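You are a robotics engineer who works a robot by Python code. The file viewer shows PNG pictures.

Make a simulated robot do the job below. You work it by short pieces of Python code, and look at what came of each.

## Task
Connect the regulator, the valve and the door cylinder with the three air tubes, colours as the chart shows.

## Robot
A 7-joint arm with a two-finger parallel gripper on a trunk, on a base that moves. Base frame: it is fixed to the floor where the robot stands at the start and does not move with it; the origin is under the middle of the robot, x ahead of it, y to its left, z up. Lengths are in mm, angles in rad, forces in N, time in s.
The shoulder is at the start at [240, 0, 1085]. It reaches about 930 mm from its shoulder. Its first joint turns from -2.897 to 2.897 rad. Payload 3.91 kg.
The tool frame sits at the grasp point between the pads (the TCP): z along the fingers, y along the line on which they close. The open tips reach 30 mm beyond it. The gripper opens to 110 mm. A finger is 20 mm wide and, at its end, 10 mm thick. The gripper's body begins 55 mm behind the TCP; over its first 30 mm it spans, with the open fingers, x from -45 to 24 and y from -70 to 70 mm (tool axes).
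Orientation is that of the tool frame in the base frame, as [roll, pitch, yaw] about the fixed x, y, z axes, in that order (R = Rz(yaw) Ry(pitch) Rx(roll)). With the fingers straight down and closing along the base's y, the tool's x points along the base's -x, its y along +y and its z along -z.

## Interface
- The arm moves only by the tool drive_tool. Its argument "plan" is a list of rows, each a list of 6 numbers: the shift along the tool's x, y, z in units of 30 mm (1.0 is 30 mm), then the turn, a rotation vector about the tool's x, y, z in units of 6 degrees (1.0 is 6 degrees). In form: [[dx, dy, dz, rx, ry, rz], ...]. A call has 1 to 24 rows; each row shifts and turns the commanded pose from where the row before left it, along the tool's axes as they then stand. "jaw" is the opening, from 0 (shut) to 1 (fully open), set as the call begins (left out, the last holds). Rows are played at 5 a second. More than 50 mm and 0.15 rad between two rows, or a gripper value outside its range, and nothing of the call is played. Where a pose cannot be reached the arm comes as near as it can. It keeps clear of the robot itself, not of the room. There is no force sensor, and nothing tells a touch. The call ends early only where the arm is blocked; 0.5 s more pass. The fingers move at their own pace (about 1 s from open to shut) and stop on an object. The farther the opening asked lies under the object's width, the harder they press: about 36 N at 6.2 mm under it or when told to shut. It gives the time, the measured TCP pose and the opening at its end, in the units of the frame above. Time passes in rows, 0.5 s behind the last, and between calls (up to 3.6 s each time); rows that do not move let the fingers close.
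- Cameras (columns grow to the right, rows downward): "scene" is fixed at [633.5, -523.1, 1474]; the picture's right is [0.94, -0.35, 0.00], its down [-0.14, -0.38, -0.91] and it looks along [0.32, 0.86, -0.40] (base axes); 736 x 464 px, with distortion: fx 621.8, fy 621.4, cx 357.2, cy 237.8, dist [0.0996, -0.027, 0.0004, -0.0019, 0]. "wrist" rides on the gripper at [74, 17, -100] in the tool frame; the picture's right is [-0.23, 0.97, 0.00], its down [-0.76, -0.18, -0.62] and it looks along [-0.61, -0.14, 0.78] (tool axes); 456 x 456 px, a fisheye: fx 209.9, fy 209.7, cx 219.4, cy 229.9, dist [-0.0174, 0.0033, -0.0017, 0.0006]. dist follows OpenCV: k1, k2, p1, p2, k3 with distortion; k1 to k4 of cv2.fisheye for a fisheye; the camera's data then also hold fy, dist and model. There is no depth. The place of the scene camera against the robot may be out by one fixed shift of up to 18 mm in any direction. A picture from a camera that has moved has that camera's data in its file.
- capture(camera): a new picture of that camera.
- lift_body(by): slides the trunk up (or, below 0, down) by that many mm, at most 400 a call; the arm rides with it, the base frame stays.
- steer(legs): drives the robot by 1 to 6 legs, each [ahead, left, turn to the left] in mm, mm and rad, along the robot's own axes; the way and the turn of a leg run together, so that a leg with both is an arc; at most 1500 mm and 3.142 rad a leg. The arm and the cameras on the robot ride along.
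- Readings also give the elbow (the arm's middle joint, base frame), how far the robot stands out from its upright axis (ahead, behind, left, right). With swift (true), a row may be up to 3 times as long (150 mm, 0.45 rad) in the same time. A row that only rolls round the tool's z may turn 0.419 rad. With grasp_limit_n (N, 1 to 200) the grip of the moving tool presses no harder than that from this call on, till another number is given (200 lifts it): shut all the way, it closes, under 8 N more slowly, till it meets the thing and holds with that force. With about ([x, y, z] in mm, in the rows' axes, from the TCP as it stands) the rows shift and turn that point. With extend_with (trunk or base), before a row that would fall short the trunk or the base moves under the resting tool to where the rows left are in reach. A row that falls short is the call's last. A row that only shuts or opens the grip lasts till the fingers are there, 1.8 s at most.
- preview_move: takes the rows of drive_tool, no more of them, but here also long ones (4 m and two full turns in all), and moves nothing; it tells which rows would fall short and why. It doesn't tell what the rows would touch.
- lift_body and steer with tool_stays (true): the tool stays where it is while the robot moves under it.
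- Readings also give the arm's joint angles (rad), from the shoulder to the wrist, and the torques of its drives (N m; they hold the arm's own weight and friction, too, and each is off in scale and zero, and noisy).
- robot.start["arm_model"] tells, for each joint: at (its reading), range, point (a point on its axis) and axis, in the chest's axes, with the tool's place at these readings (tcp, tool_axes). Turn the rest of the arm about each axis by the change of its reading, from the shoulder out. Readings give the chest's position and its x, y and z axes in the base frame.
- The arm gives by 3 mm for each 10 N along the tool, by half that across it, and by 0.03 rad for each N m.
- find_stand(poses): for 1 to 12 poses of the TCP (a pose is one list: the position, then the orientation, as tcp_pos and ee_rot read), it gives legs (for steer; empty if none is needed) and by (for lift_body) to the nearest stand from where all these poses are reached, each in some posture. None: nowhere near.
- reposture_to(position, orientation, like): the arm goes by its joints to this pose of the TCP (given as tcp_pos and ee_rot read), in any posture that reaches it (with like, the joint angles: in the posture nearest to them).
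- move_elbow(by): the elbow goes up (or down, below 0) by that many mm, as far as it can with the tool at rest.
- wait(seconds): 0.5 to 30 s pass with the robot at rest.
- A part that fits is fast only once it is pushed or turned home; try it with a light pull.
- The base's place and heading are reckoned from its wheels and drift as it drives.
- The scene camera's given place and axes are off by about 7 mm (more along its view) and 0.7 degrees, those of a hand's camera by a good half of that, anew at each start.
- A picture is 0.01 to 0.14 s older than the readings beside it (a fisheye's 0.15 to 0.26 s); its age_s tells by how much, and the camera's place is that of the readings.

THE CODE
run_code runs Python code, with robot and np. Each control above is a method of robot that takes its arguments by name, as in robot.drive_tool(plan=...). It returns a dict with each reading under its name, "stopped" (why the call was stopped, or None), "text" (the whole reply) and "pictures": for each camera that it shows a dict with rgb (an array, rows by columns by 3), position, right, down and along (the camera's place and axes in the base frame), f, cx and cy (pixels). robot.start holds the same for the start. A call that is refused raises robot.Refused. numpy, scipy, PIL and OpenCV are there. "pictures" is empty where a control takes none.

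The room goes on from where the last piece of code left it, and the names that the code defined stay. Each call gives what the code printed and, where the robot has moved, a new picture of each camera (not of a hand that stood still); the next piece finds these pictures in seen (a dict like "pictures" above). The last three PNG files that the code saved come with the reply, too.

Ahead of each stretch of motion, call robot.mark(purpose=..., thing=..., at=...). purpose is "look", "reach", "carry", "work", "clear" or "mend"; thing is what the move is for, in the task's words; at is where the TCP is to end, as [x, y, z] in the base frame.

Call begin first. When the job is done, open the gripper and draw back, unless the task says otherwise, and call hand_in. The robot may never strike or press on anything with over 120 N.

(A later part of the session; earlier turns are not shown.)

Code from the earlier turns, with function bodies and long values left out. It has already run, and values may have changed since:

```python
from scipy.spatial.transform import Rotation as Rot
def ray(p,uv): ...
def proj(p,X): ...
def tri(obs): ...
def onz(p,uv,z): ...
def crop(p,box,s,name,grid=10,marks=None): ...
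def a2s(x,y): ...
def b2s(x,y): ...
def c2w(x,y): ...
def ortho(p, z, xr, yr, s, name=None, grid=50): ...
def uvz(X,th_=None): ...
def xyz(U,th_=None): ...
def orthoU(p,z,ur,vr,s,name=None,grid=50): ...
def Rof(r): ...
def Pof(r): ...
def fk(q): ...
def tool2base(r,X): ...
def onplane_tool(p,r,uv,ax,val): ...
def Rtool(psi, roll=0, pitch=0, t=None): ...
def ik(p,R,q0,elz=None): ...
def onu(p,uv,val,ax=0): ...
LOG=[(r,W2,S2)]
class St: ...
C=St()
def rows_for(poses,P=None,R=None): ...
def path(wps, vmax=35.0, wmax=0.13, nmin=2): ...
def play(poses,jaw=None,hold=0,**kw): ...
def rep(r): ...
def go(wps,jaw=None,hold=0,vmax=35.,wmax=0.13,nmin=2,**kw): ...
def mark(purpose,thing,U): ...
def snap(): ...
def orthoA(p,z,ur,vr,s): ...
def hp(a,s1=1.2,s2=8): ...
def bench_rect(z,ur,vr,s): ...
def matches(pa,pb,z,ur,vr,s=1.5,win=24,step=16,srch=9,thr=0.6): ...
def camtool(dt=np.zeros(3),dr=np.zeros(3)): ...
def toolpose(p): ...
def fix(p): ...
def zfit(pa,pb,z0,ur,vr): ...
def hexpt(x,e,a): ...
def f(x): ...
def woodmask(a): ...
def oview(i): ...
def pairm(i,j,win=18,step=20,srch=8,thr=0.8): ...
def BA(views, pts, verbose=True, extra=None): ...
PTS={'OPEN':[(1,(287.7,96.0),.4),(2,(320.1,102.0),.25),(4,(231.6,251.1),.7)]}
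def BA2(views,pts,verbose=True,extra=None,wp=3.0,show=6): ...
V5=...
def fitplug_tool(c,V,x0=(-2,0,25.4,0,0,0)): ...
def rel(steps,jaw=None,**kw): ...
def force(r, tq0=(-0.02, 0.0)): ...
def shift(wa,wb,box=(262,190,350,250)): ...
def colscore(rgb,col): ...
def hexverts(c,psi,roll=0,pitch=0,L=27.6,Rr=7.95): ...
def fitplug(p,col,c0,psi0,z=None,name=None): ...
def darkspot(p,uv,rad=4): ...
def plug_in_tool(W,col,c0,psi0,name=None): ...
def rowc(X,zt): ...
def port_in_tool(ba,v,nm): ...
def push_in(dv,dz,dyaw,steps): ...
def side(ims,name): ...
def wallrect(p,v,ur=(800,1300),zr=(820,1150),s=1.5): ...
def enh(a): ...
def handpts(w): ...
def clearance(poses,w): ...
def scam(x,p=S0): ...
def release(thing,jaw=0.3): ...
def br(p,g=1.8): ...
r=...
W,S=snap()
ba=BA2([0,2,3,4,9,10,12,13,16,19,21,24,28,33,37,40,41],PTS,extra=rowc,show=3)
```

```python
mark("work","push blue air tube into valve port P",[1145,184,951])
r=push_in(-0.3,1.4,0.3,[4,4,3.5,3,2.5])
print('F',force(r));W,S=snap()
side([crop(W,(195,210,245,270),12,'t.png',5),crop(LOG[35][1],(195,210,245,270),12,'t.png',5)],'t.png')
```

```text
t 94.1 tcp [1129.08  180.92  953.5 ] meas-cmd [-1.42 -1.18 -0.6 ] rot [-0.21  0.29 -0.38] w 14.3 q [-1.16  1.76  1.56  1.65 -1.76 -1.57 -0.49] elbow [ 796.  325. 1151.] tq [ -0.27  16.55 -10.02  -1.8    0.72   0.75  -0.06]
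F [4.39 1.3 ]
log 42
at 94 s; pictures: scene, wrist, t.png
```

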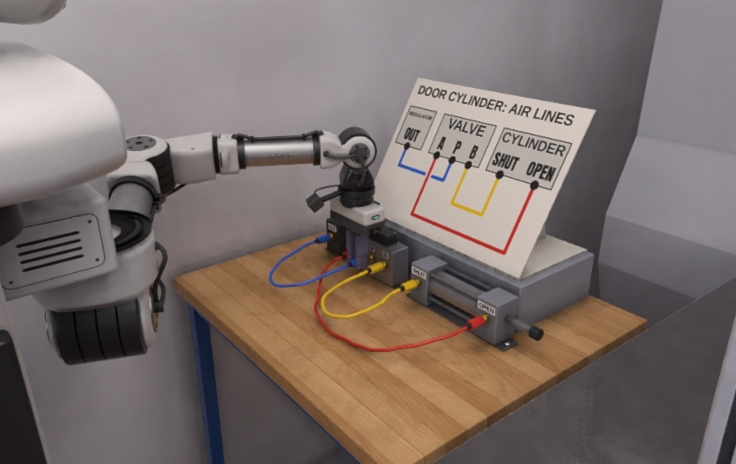

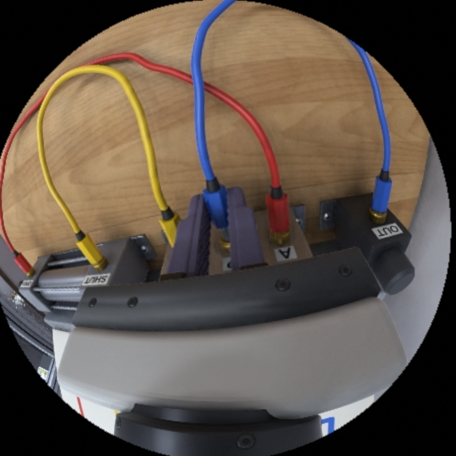

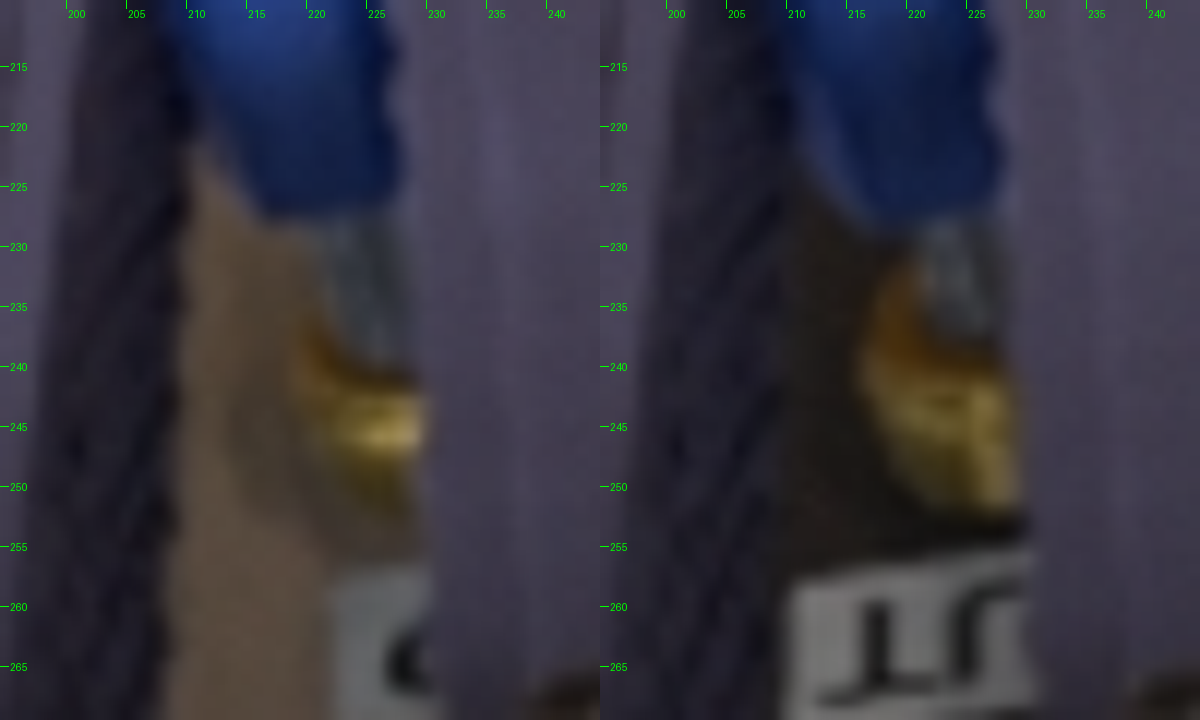

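```python
ba=BA2([0,2,3,4,9,10,12,13,16,21,28,35,37,40,41,42],PTS,extra=rowc,show=3)
for v,nm in[(9,'OPEN'),(16,'A'),(35,'OUT'),(37,'OUT'),(41,'P'),(42,'P')]:
    print(v,nm,port_in_tool(ba,v,nm),np.degrees(Rot.from_matrix(ba['tool'][v][1]@Rtool(0,t=0).T).as_rotvec()))
print(shift(LOG[41][1],LOG[42][1],(204,176,226,198)))
def ring(c,rad,du=0): 
    a=np.radians(np.arange(0,360,30));return xyz(np.stack([np.full(12,c[0]+du),c[1]+rad*np.cos(a),c[2]+rad*np.sin(a)],1))
side([crop(br(LOG[k][1],1.6),(205,218,240,268),14,'t.png',5,marks=proj(ba['cam'][k],np.vstack([ring(ba['pts'][nm],3),ring(ba['pts'][nm],7.3,.5)]))) for k,nm in ((41,'P'),(42,'P'),(35,'OUT'))],'t.png')
side([crop(LOG[k][2],(335,235,395,280),12,'u.png',5) for k in (41,42)],'u.png')
```

```text
zt 880.65 +- 0.51 mount [ 0.85  0.97 -1.29 -0.76  4.95 -1.5   9.59  1.07] rms 0.67
40 [ 0.47 -0.3  -0.49 -2.15  2.76 -3.59] tcp [918.19  60.53 910.31] n 411
41 [ 0.48  0.01 -0.46 -0.56  0.88  1.04] tcp [1115.51  183.52  949.87] n 704
42 [-0.25  0.47  0.09  1.05 -2.56 -0.25] tcp [1129.64  181.91  952.8 ] n 668
OPEN [1158.96 -109.96  928.55] [[0.1, 0.1], [-0.1, 0.0], [0.8, 0.1]]
A [1157.89  223.53  928.45] [[-0.0, -0.2], [-0.0, -0.1], [0.2, 0.1]]
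P [1158.05  183.51  928.54] [[-0.2, -0.2], [-0.1, -0.0], [0.1, -0.1], [0.6, 0.3]]
B [1158.13  143.53  928.59] [[-0.3, -0.3], [-0.1, 0.0], [0.1, -0.1], [0.0, -0.1], [0.2, -0.0], [0.3, 0.3]]
SHUT [1158.29   49.62  928.61] [[-0.0, 0.0], [-0.2, 0.0], [-0.1, 0.1], [0.4, 0.1]]
OUT [1157.58  318.37  928.64] [[0.1, 0.0], [-0.0, -0.0], [-0.1, -0.0]]
9 OPEN [-13.93   0.23  22.36] [-0.3  -0.16 -0.17]
16 A [-12.23   0.27  22.79] [ 0.16  0.2  -0.15]
35 OUT [-26.17   0.15  23.07] [-0.27  0.28  0.12]
37 OUT [-13.69   0.21  23.03] [ 0.21 -0.42  0.06]
41 P [-42.58   0.31  21.25] [-0.19  0.11 -0.33]
42 P [-28.49   1.62  24.16] [-0.16  0.19  0.09]
(np.float64(0.0), np.float64(0.0), 0.99)
at 94 s; pictures: t.png, u.png
```

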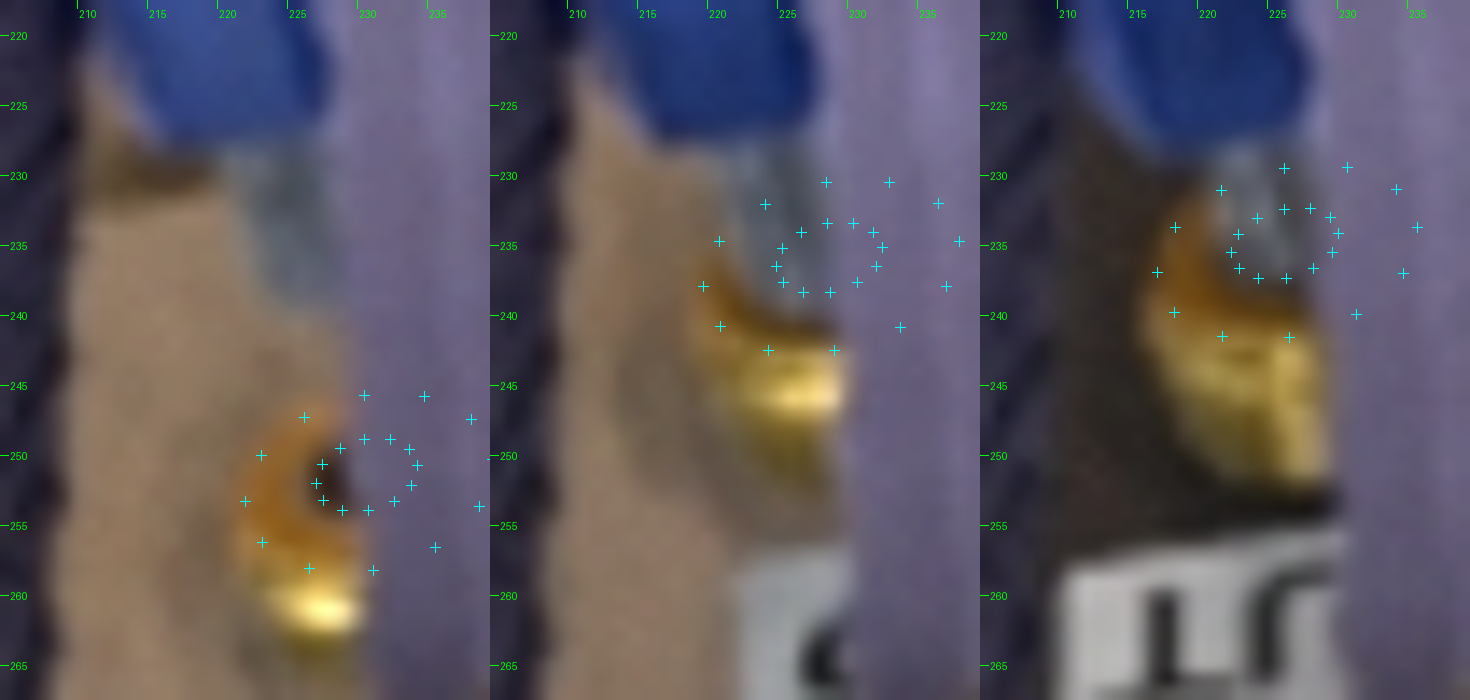

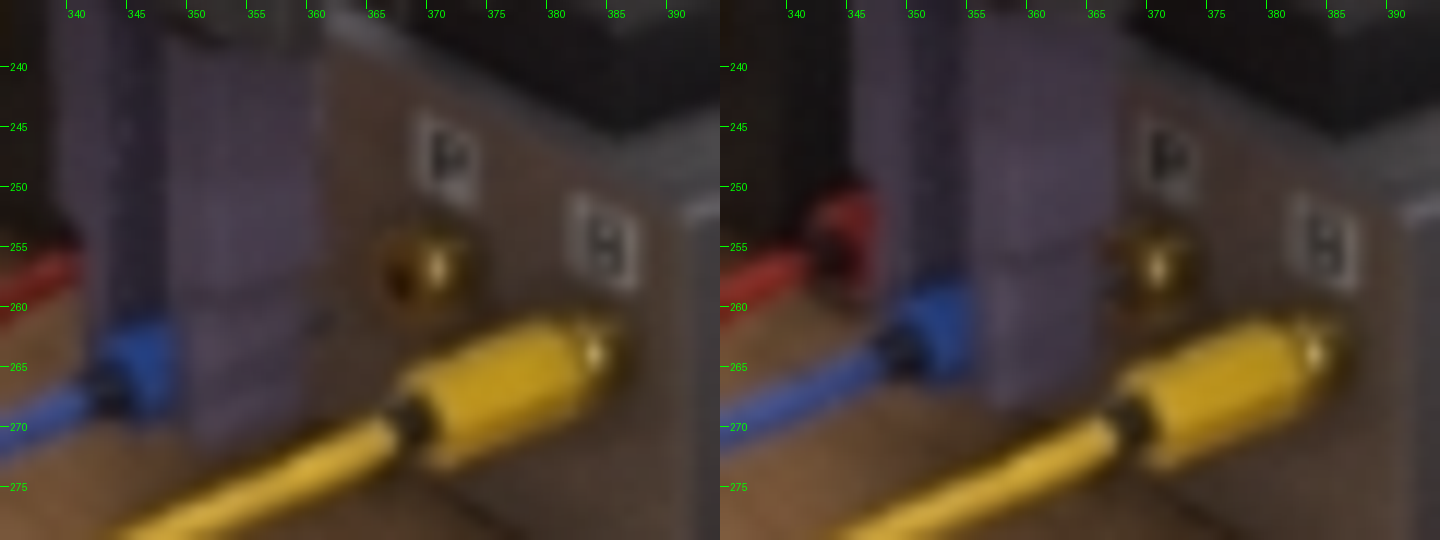

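```python
mark("mend","blue air tube missed the hole of valve port P by 2 mm",[1132,183.5,951])
r=rel([[-2,0.5,-0.5],[0,1.0,-0.9],[1.5,0,0],[1.5,0,0]])
print('F',force(r));W,S=snap()
side([crop(br(LOG[k][1],1.6),(205,218,240,268),14,'t.png',5) for k in (43,35)],'t.png')
```

```text
t 95.3 tcp [1131.45  182.49  950.9 ] meas-cmd [-0.05 -1.11 -1.8 ] rot [-0.15  0.17 -0.32] w 14.3 q [-1.16  1.75  1.56  1.64 -1.76 -1.57 -0.48] elbow [ 798.  322. 1152.] tq [-0.77 16.55 -9.38 -0.53  0.24 -0.12 -0.07]
F [0.06 1.24]
log 43
at 95 s; pictures: scene, wrist, t.png
```

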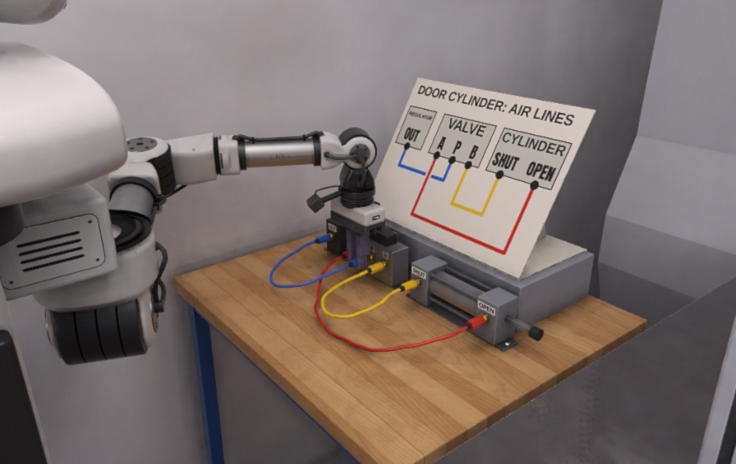

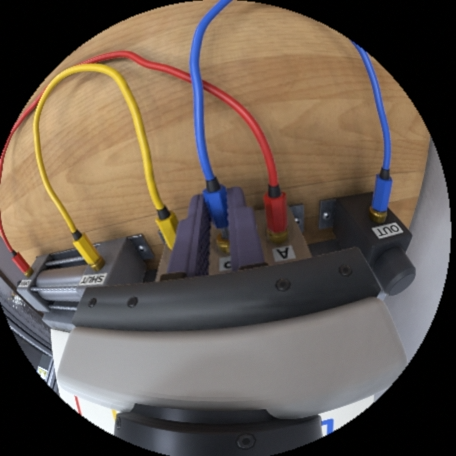

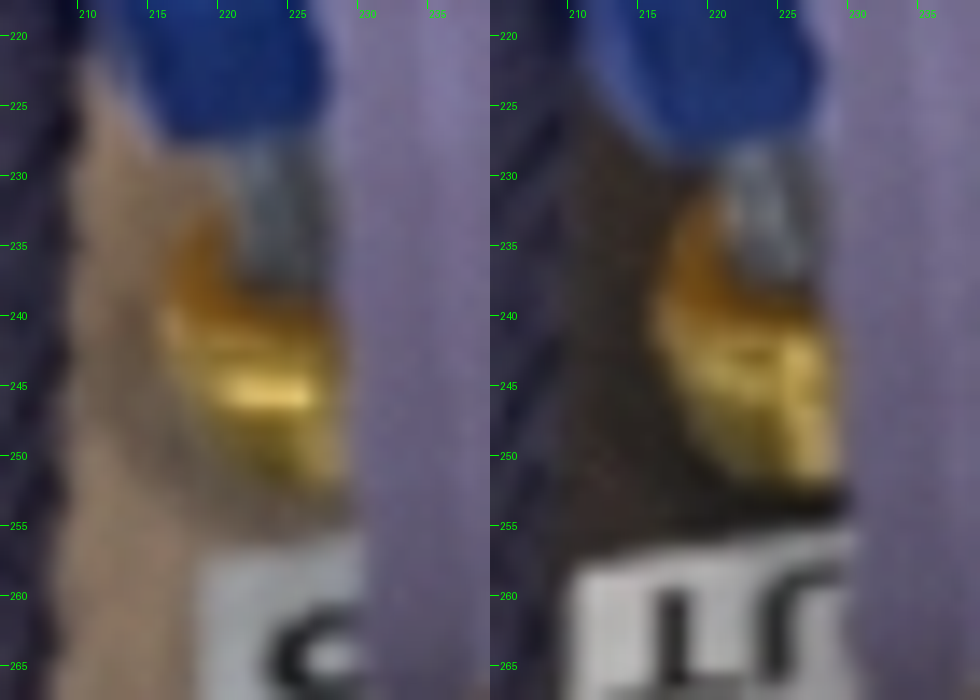

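```python
mark("work","push blue air tube into valve port P",[1145,184,951])
r=push_in(-0.2,0,0,[4,4,3.5,3.5,3,2,2])
print('F',force(r));Wa,S=snap()
side([crop(br(LOG[k][1],1.6),(200,210,240,270),12,'t.png',5) for k in (44,36,15)],'t.png')
```

```text
t 97.0 tcp [1145.13  183.36  951.2 ] meas-cmd [-8.37 -0.04 -1.5 ] rot [-0.32  1.26 -0.37] w 14.3 q [-1.11  1.76  1.58  1.57 -1.77 -1.58 -0.45] elbow [ 809.  312. 1152.] tq [  2.06  18.99 -12.68  -5.95   3.16   4.11  -0.14]
F [22.07  4.55]
log 44
at 97 s; pictures: scene, wrist, t.png
```

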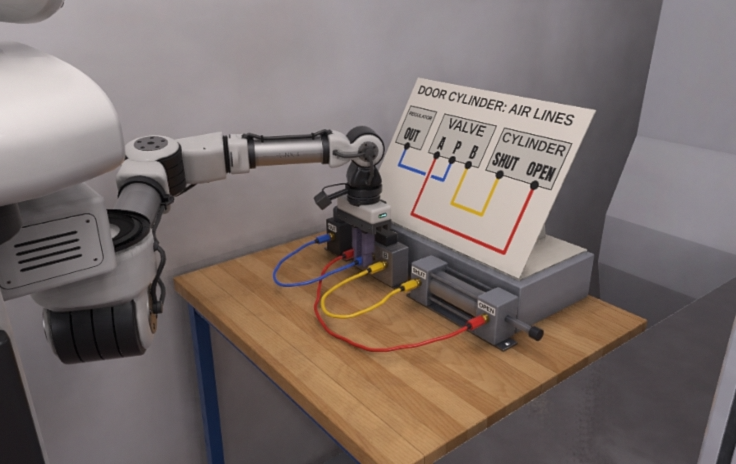

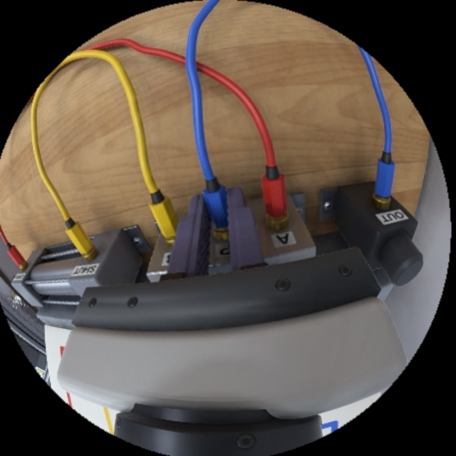

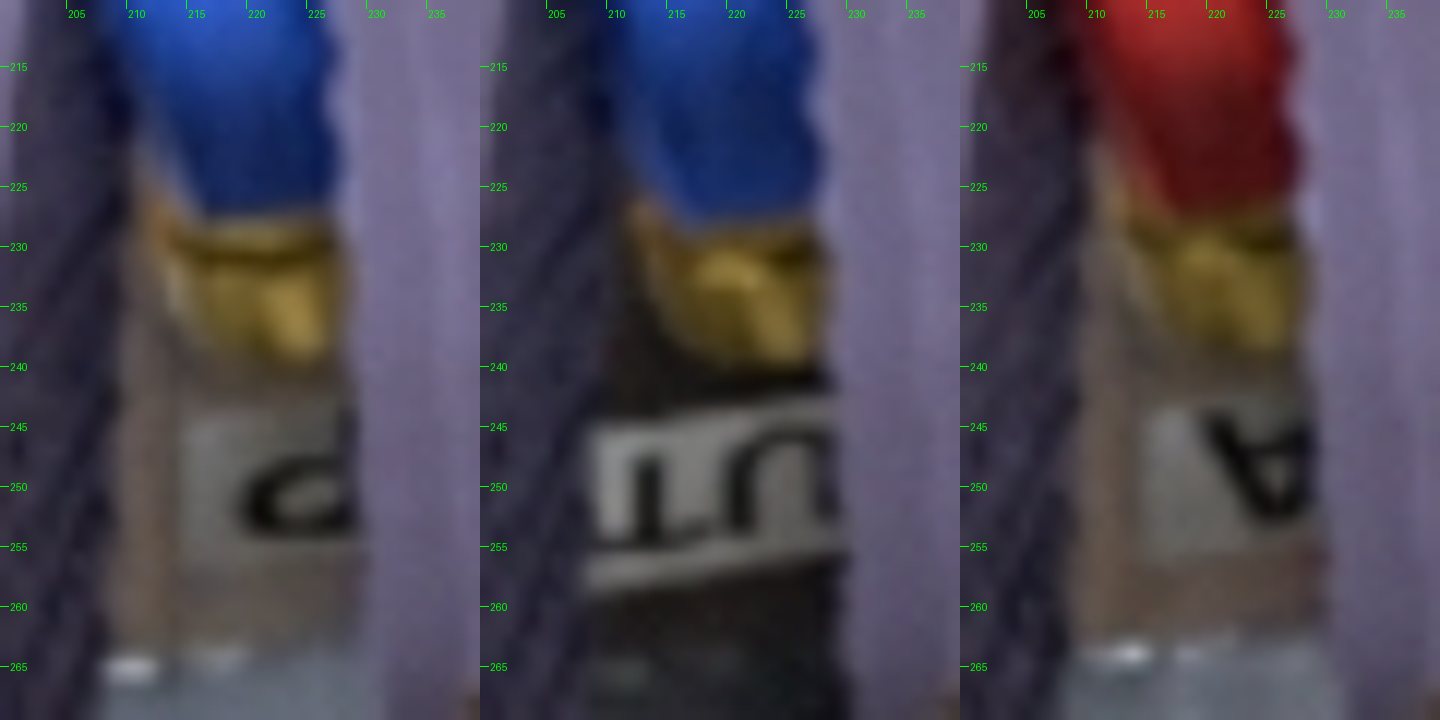

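```python
r=push_in(-0.4,0,0,[-5,-4.5,-3])
print('F',force(r));Wb,S=snap()
print(shift(Wa,Wb,(213,242,228,258)),shift(Wa,Wb,(204,176,226,198)))
```

```text
t 97.8 tcp [1144.6   183.32  950.7 ] meas-cmd [ 3.6   0.32 -2.  ] rot [-0.21 -0.12 -0.21] w 14.3 q [-1.13  1.75  1.57  1.6  -1.76 -1.56 -0.47] elbow [ 810.  316. 1152.] tq [-2.66 16.97 -8.31  0.02  0.13 -1.02 -0.13]
F [-3.67  2.58]
log 45
(np.float64(0.25), np.float64(0.5), 0.98) (np.float64(0.0), np.float64(-0.25), 0.99)
at 98 s; pictures: scene, wrist
```

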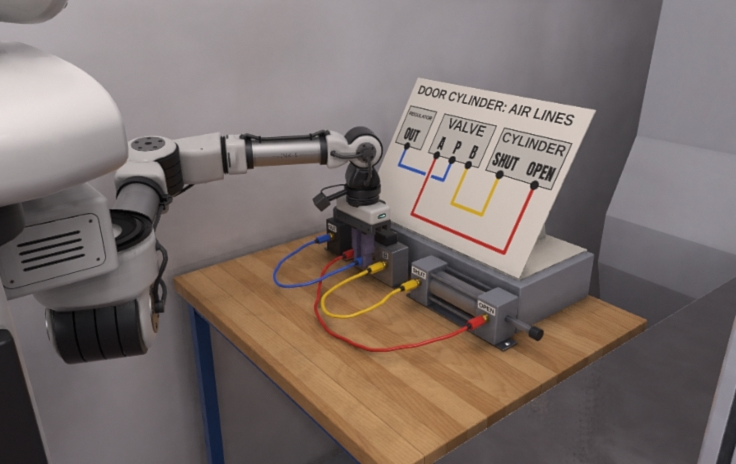

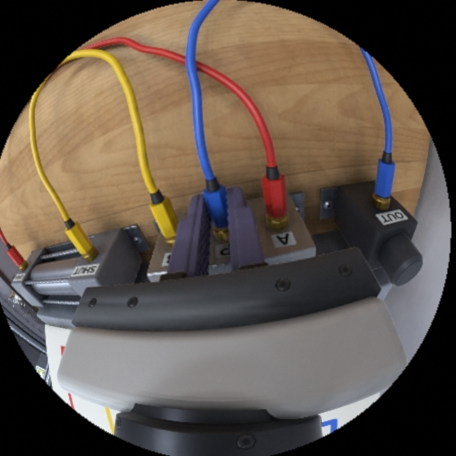

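```python
release("blue air tube at valve port P",0.25)
mark("clear","all three air tubes",[1075,150,1075])
r=go([(np.array([1125,180,1015.]),Rtool(0)),(np.array([1075,150,1075.]),Rtool(0))],jaw=1.0,vmax=30)
W,S=snap()
crop(S,(255,60,605,370),4,'a.png',50)
orthoU(fix(W),928,(950,1240),(-170,400),2.6,'b.png')
side([crop(S,(310,225,430,300),9,'t.png'),crop(S,(460,300,500,340),12,'t.png')],'t.png')
```

```text
t 99.3 tcp [1142.1   183.36  985.2 ] meas-cmd [ 2.1   0.36 -0.5 ] rot [-0.03 -0.   -0.09] w 27.5 q [-1.13  1.8   1.53  1.58 -1.8  -1.6  -0.46] elbow [ 804.  312. 1172.] tq [-0.77 17.19 -9.64 -0.03 -0.11 -0.09 -0.11]
t 100.7 tcp [1077.62  150.55 1072.4 ] meas-cmd [ 2.62  0.55 -2.6 ] rot [-0.15 -0.11 -0.08] w 110.0 q [-1.25  1.91  1.35  1.77 -1.95 -1.71 -0.58] elbow [ 764.  319. 1215.] tq [-0.18 14.07 -8.72 -1.98 -0.11 -0.1   0.01]
log 46
at 101 s; pictures: scene, wrist, a.png, b.png, t.png
```

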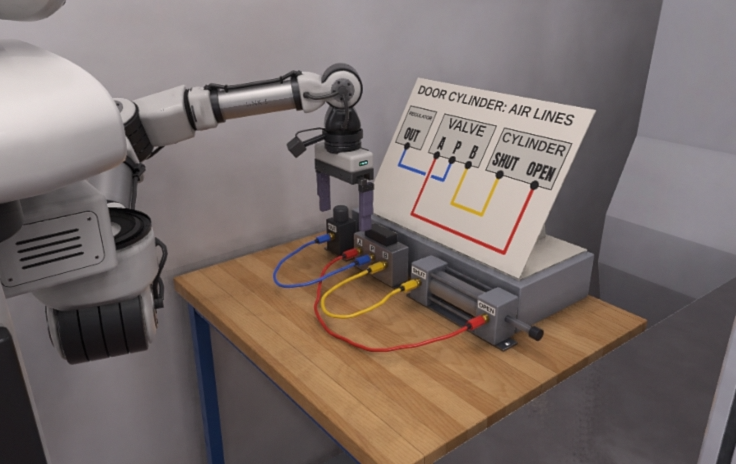

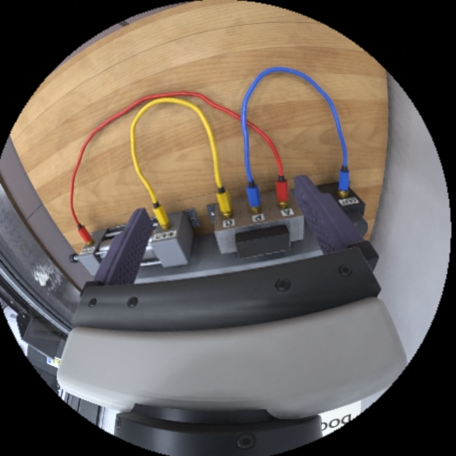

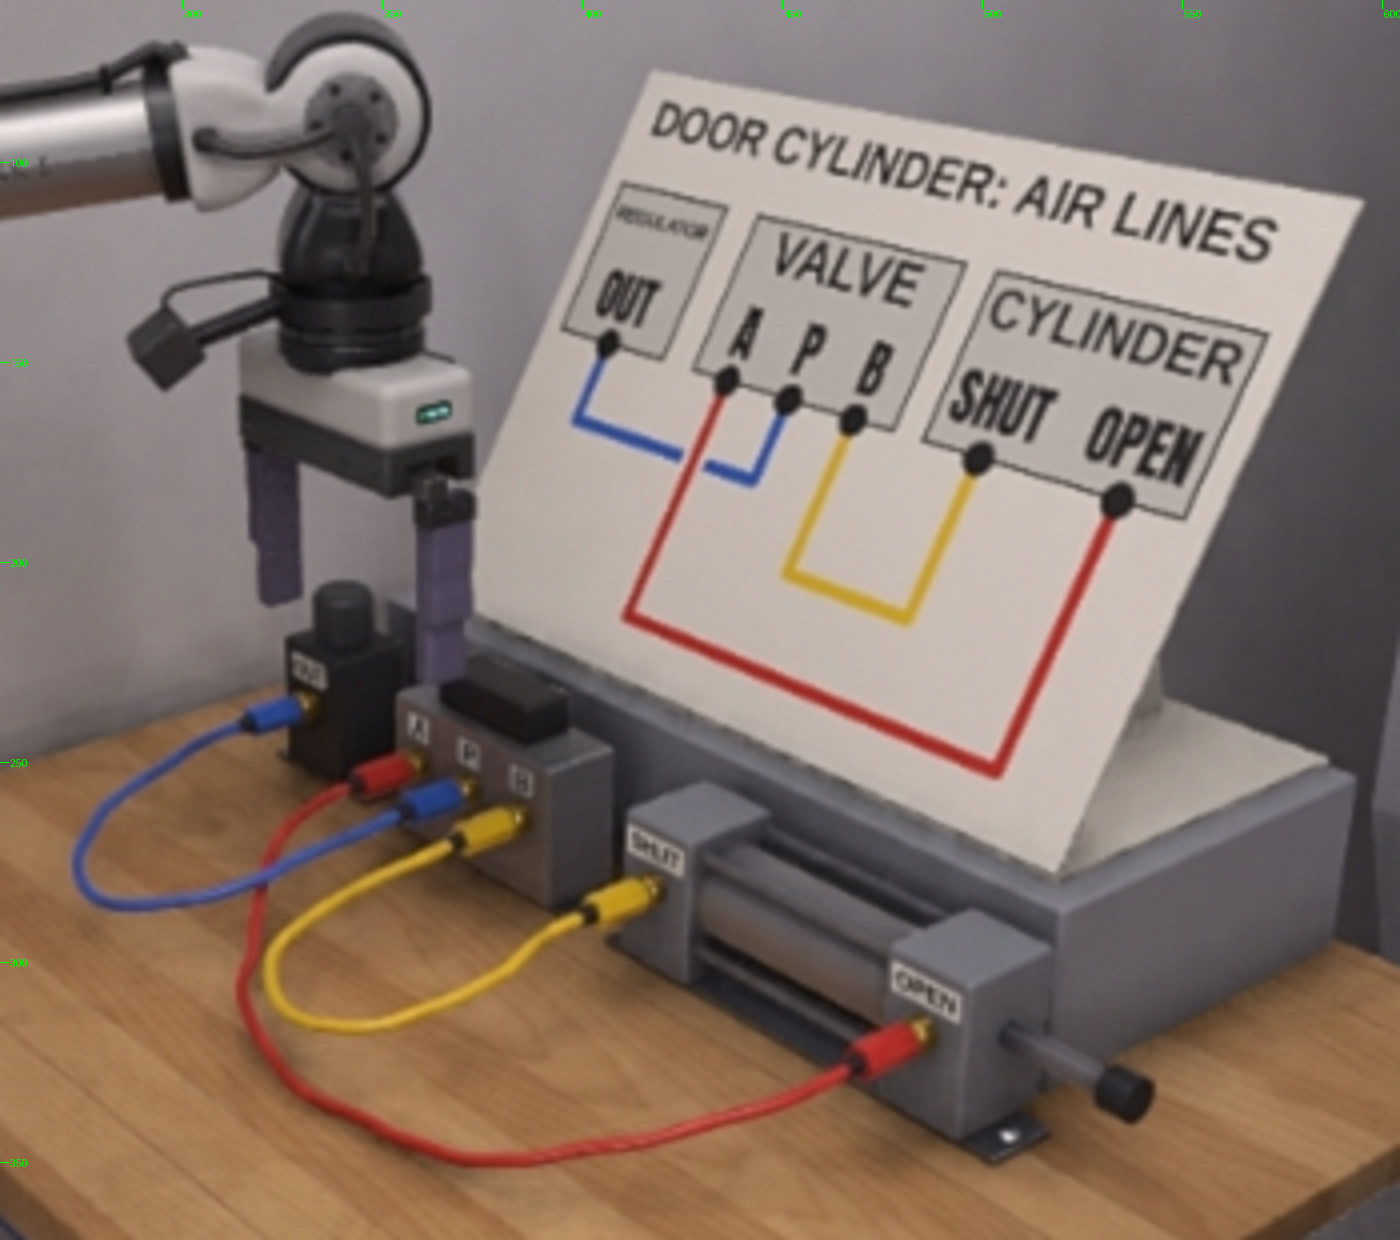

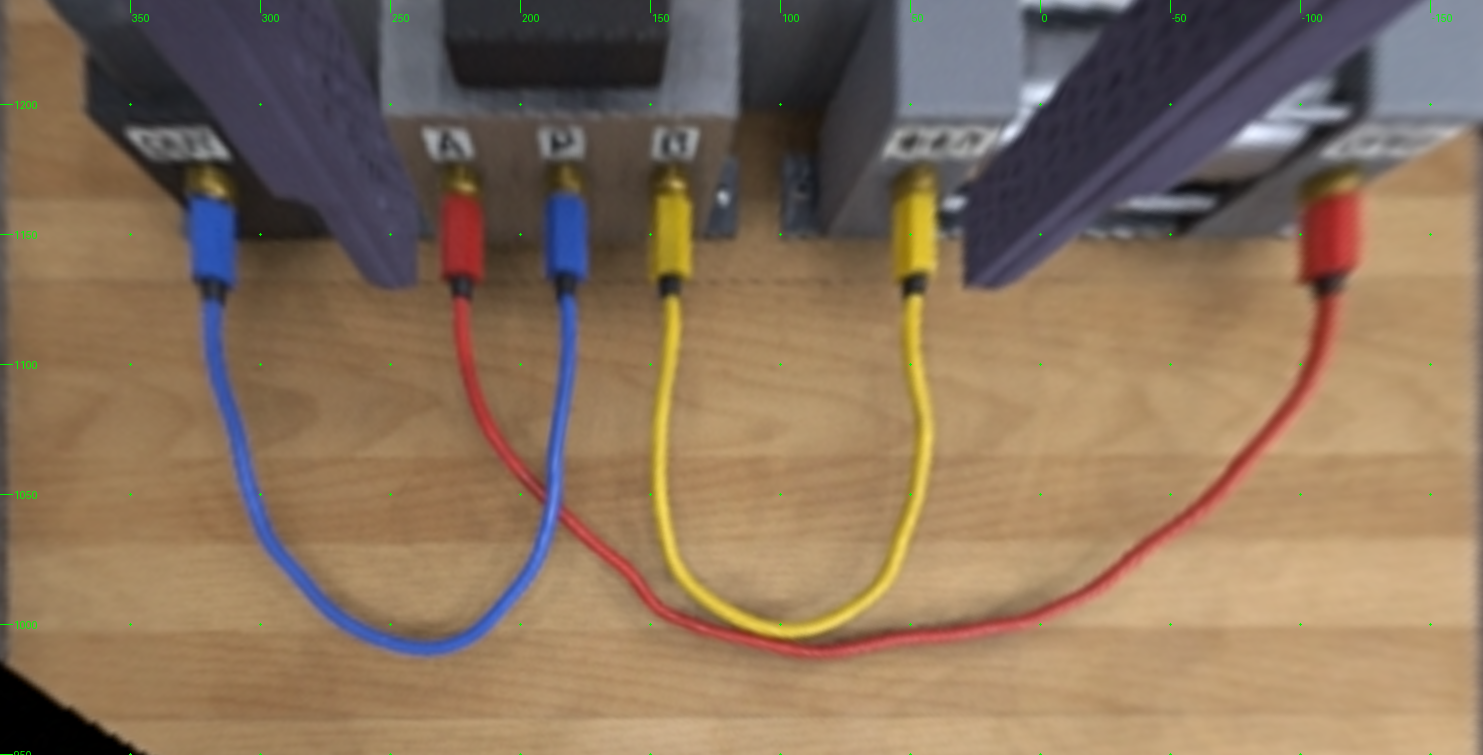

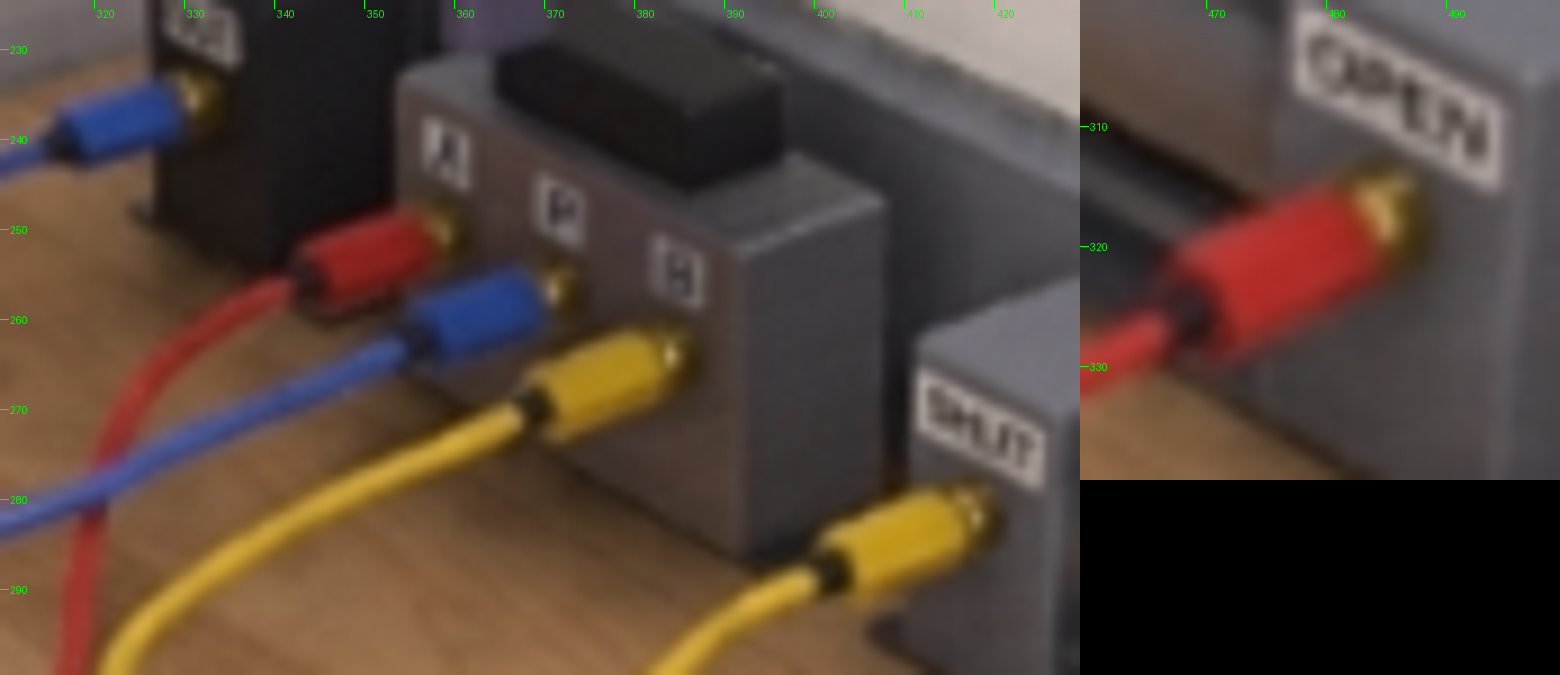

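Request:
hand_in()

```text
Handed in.
```

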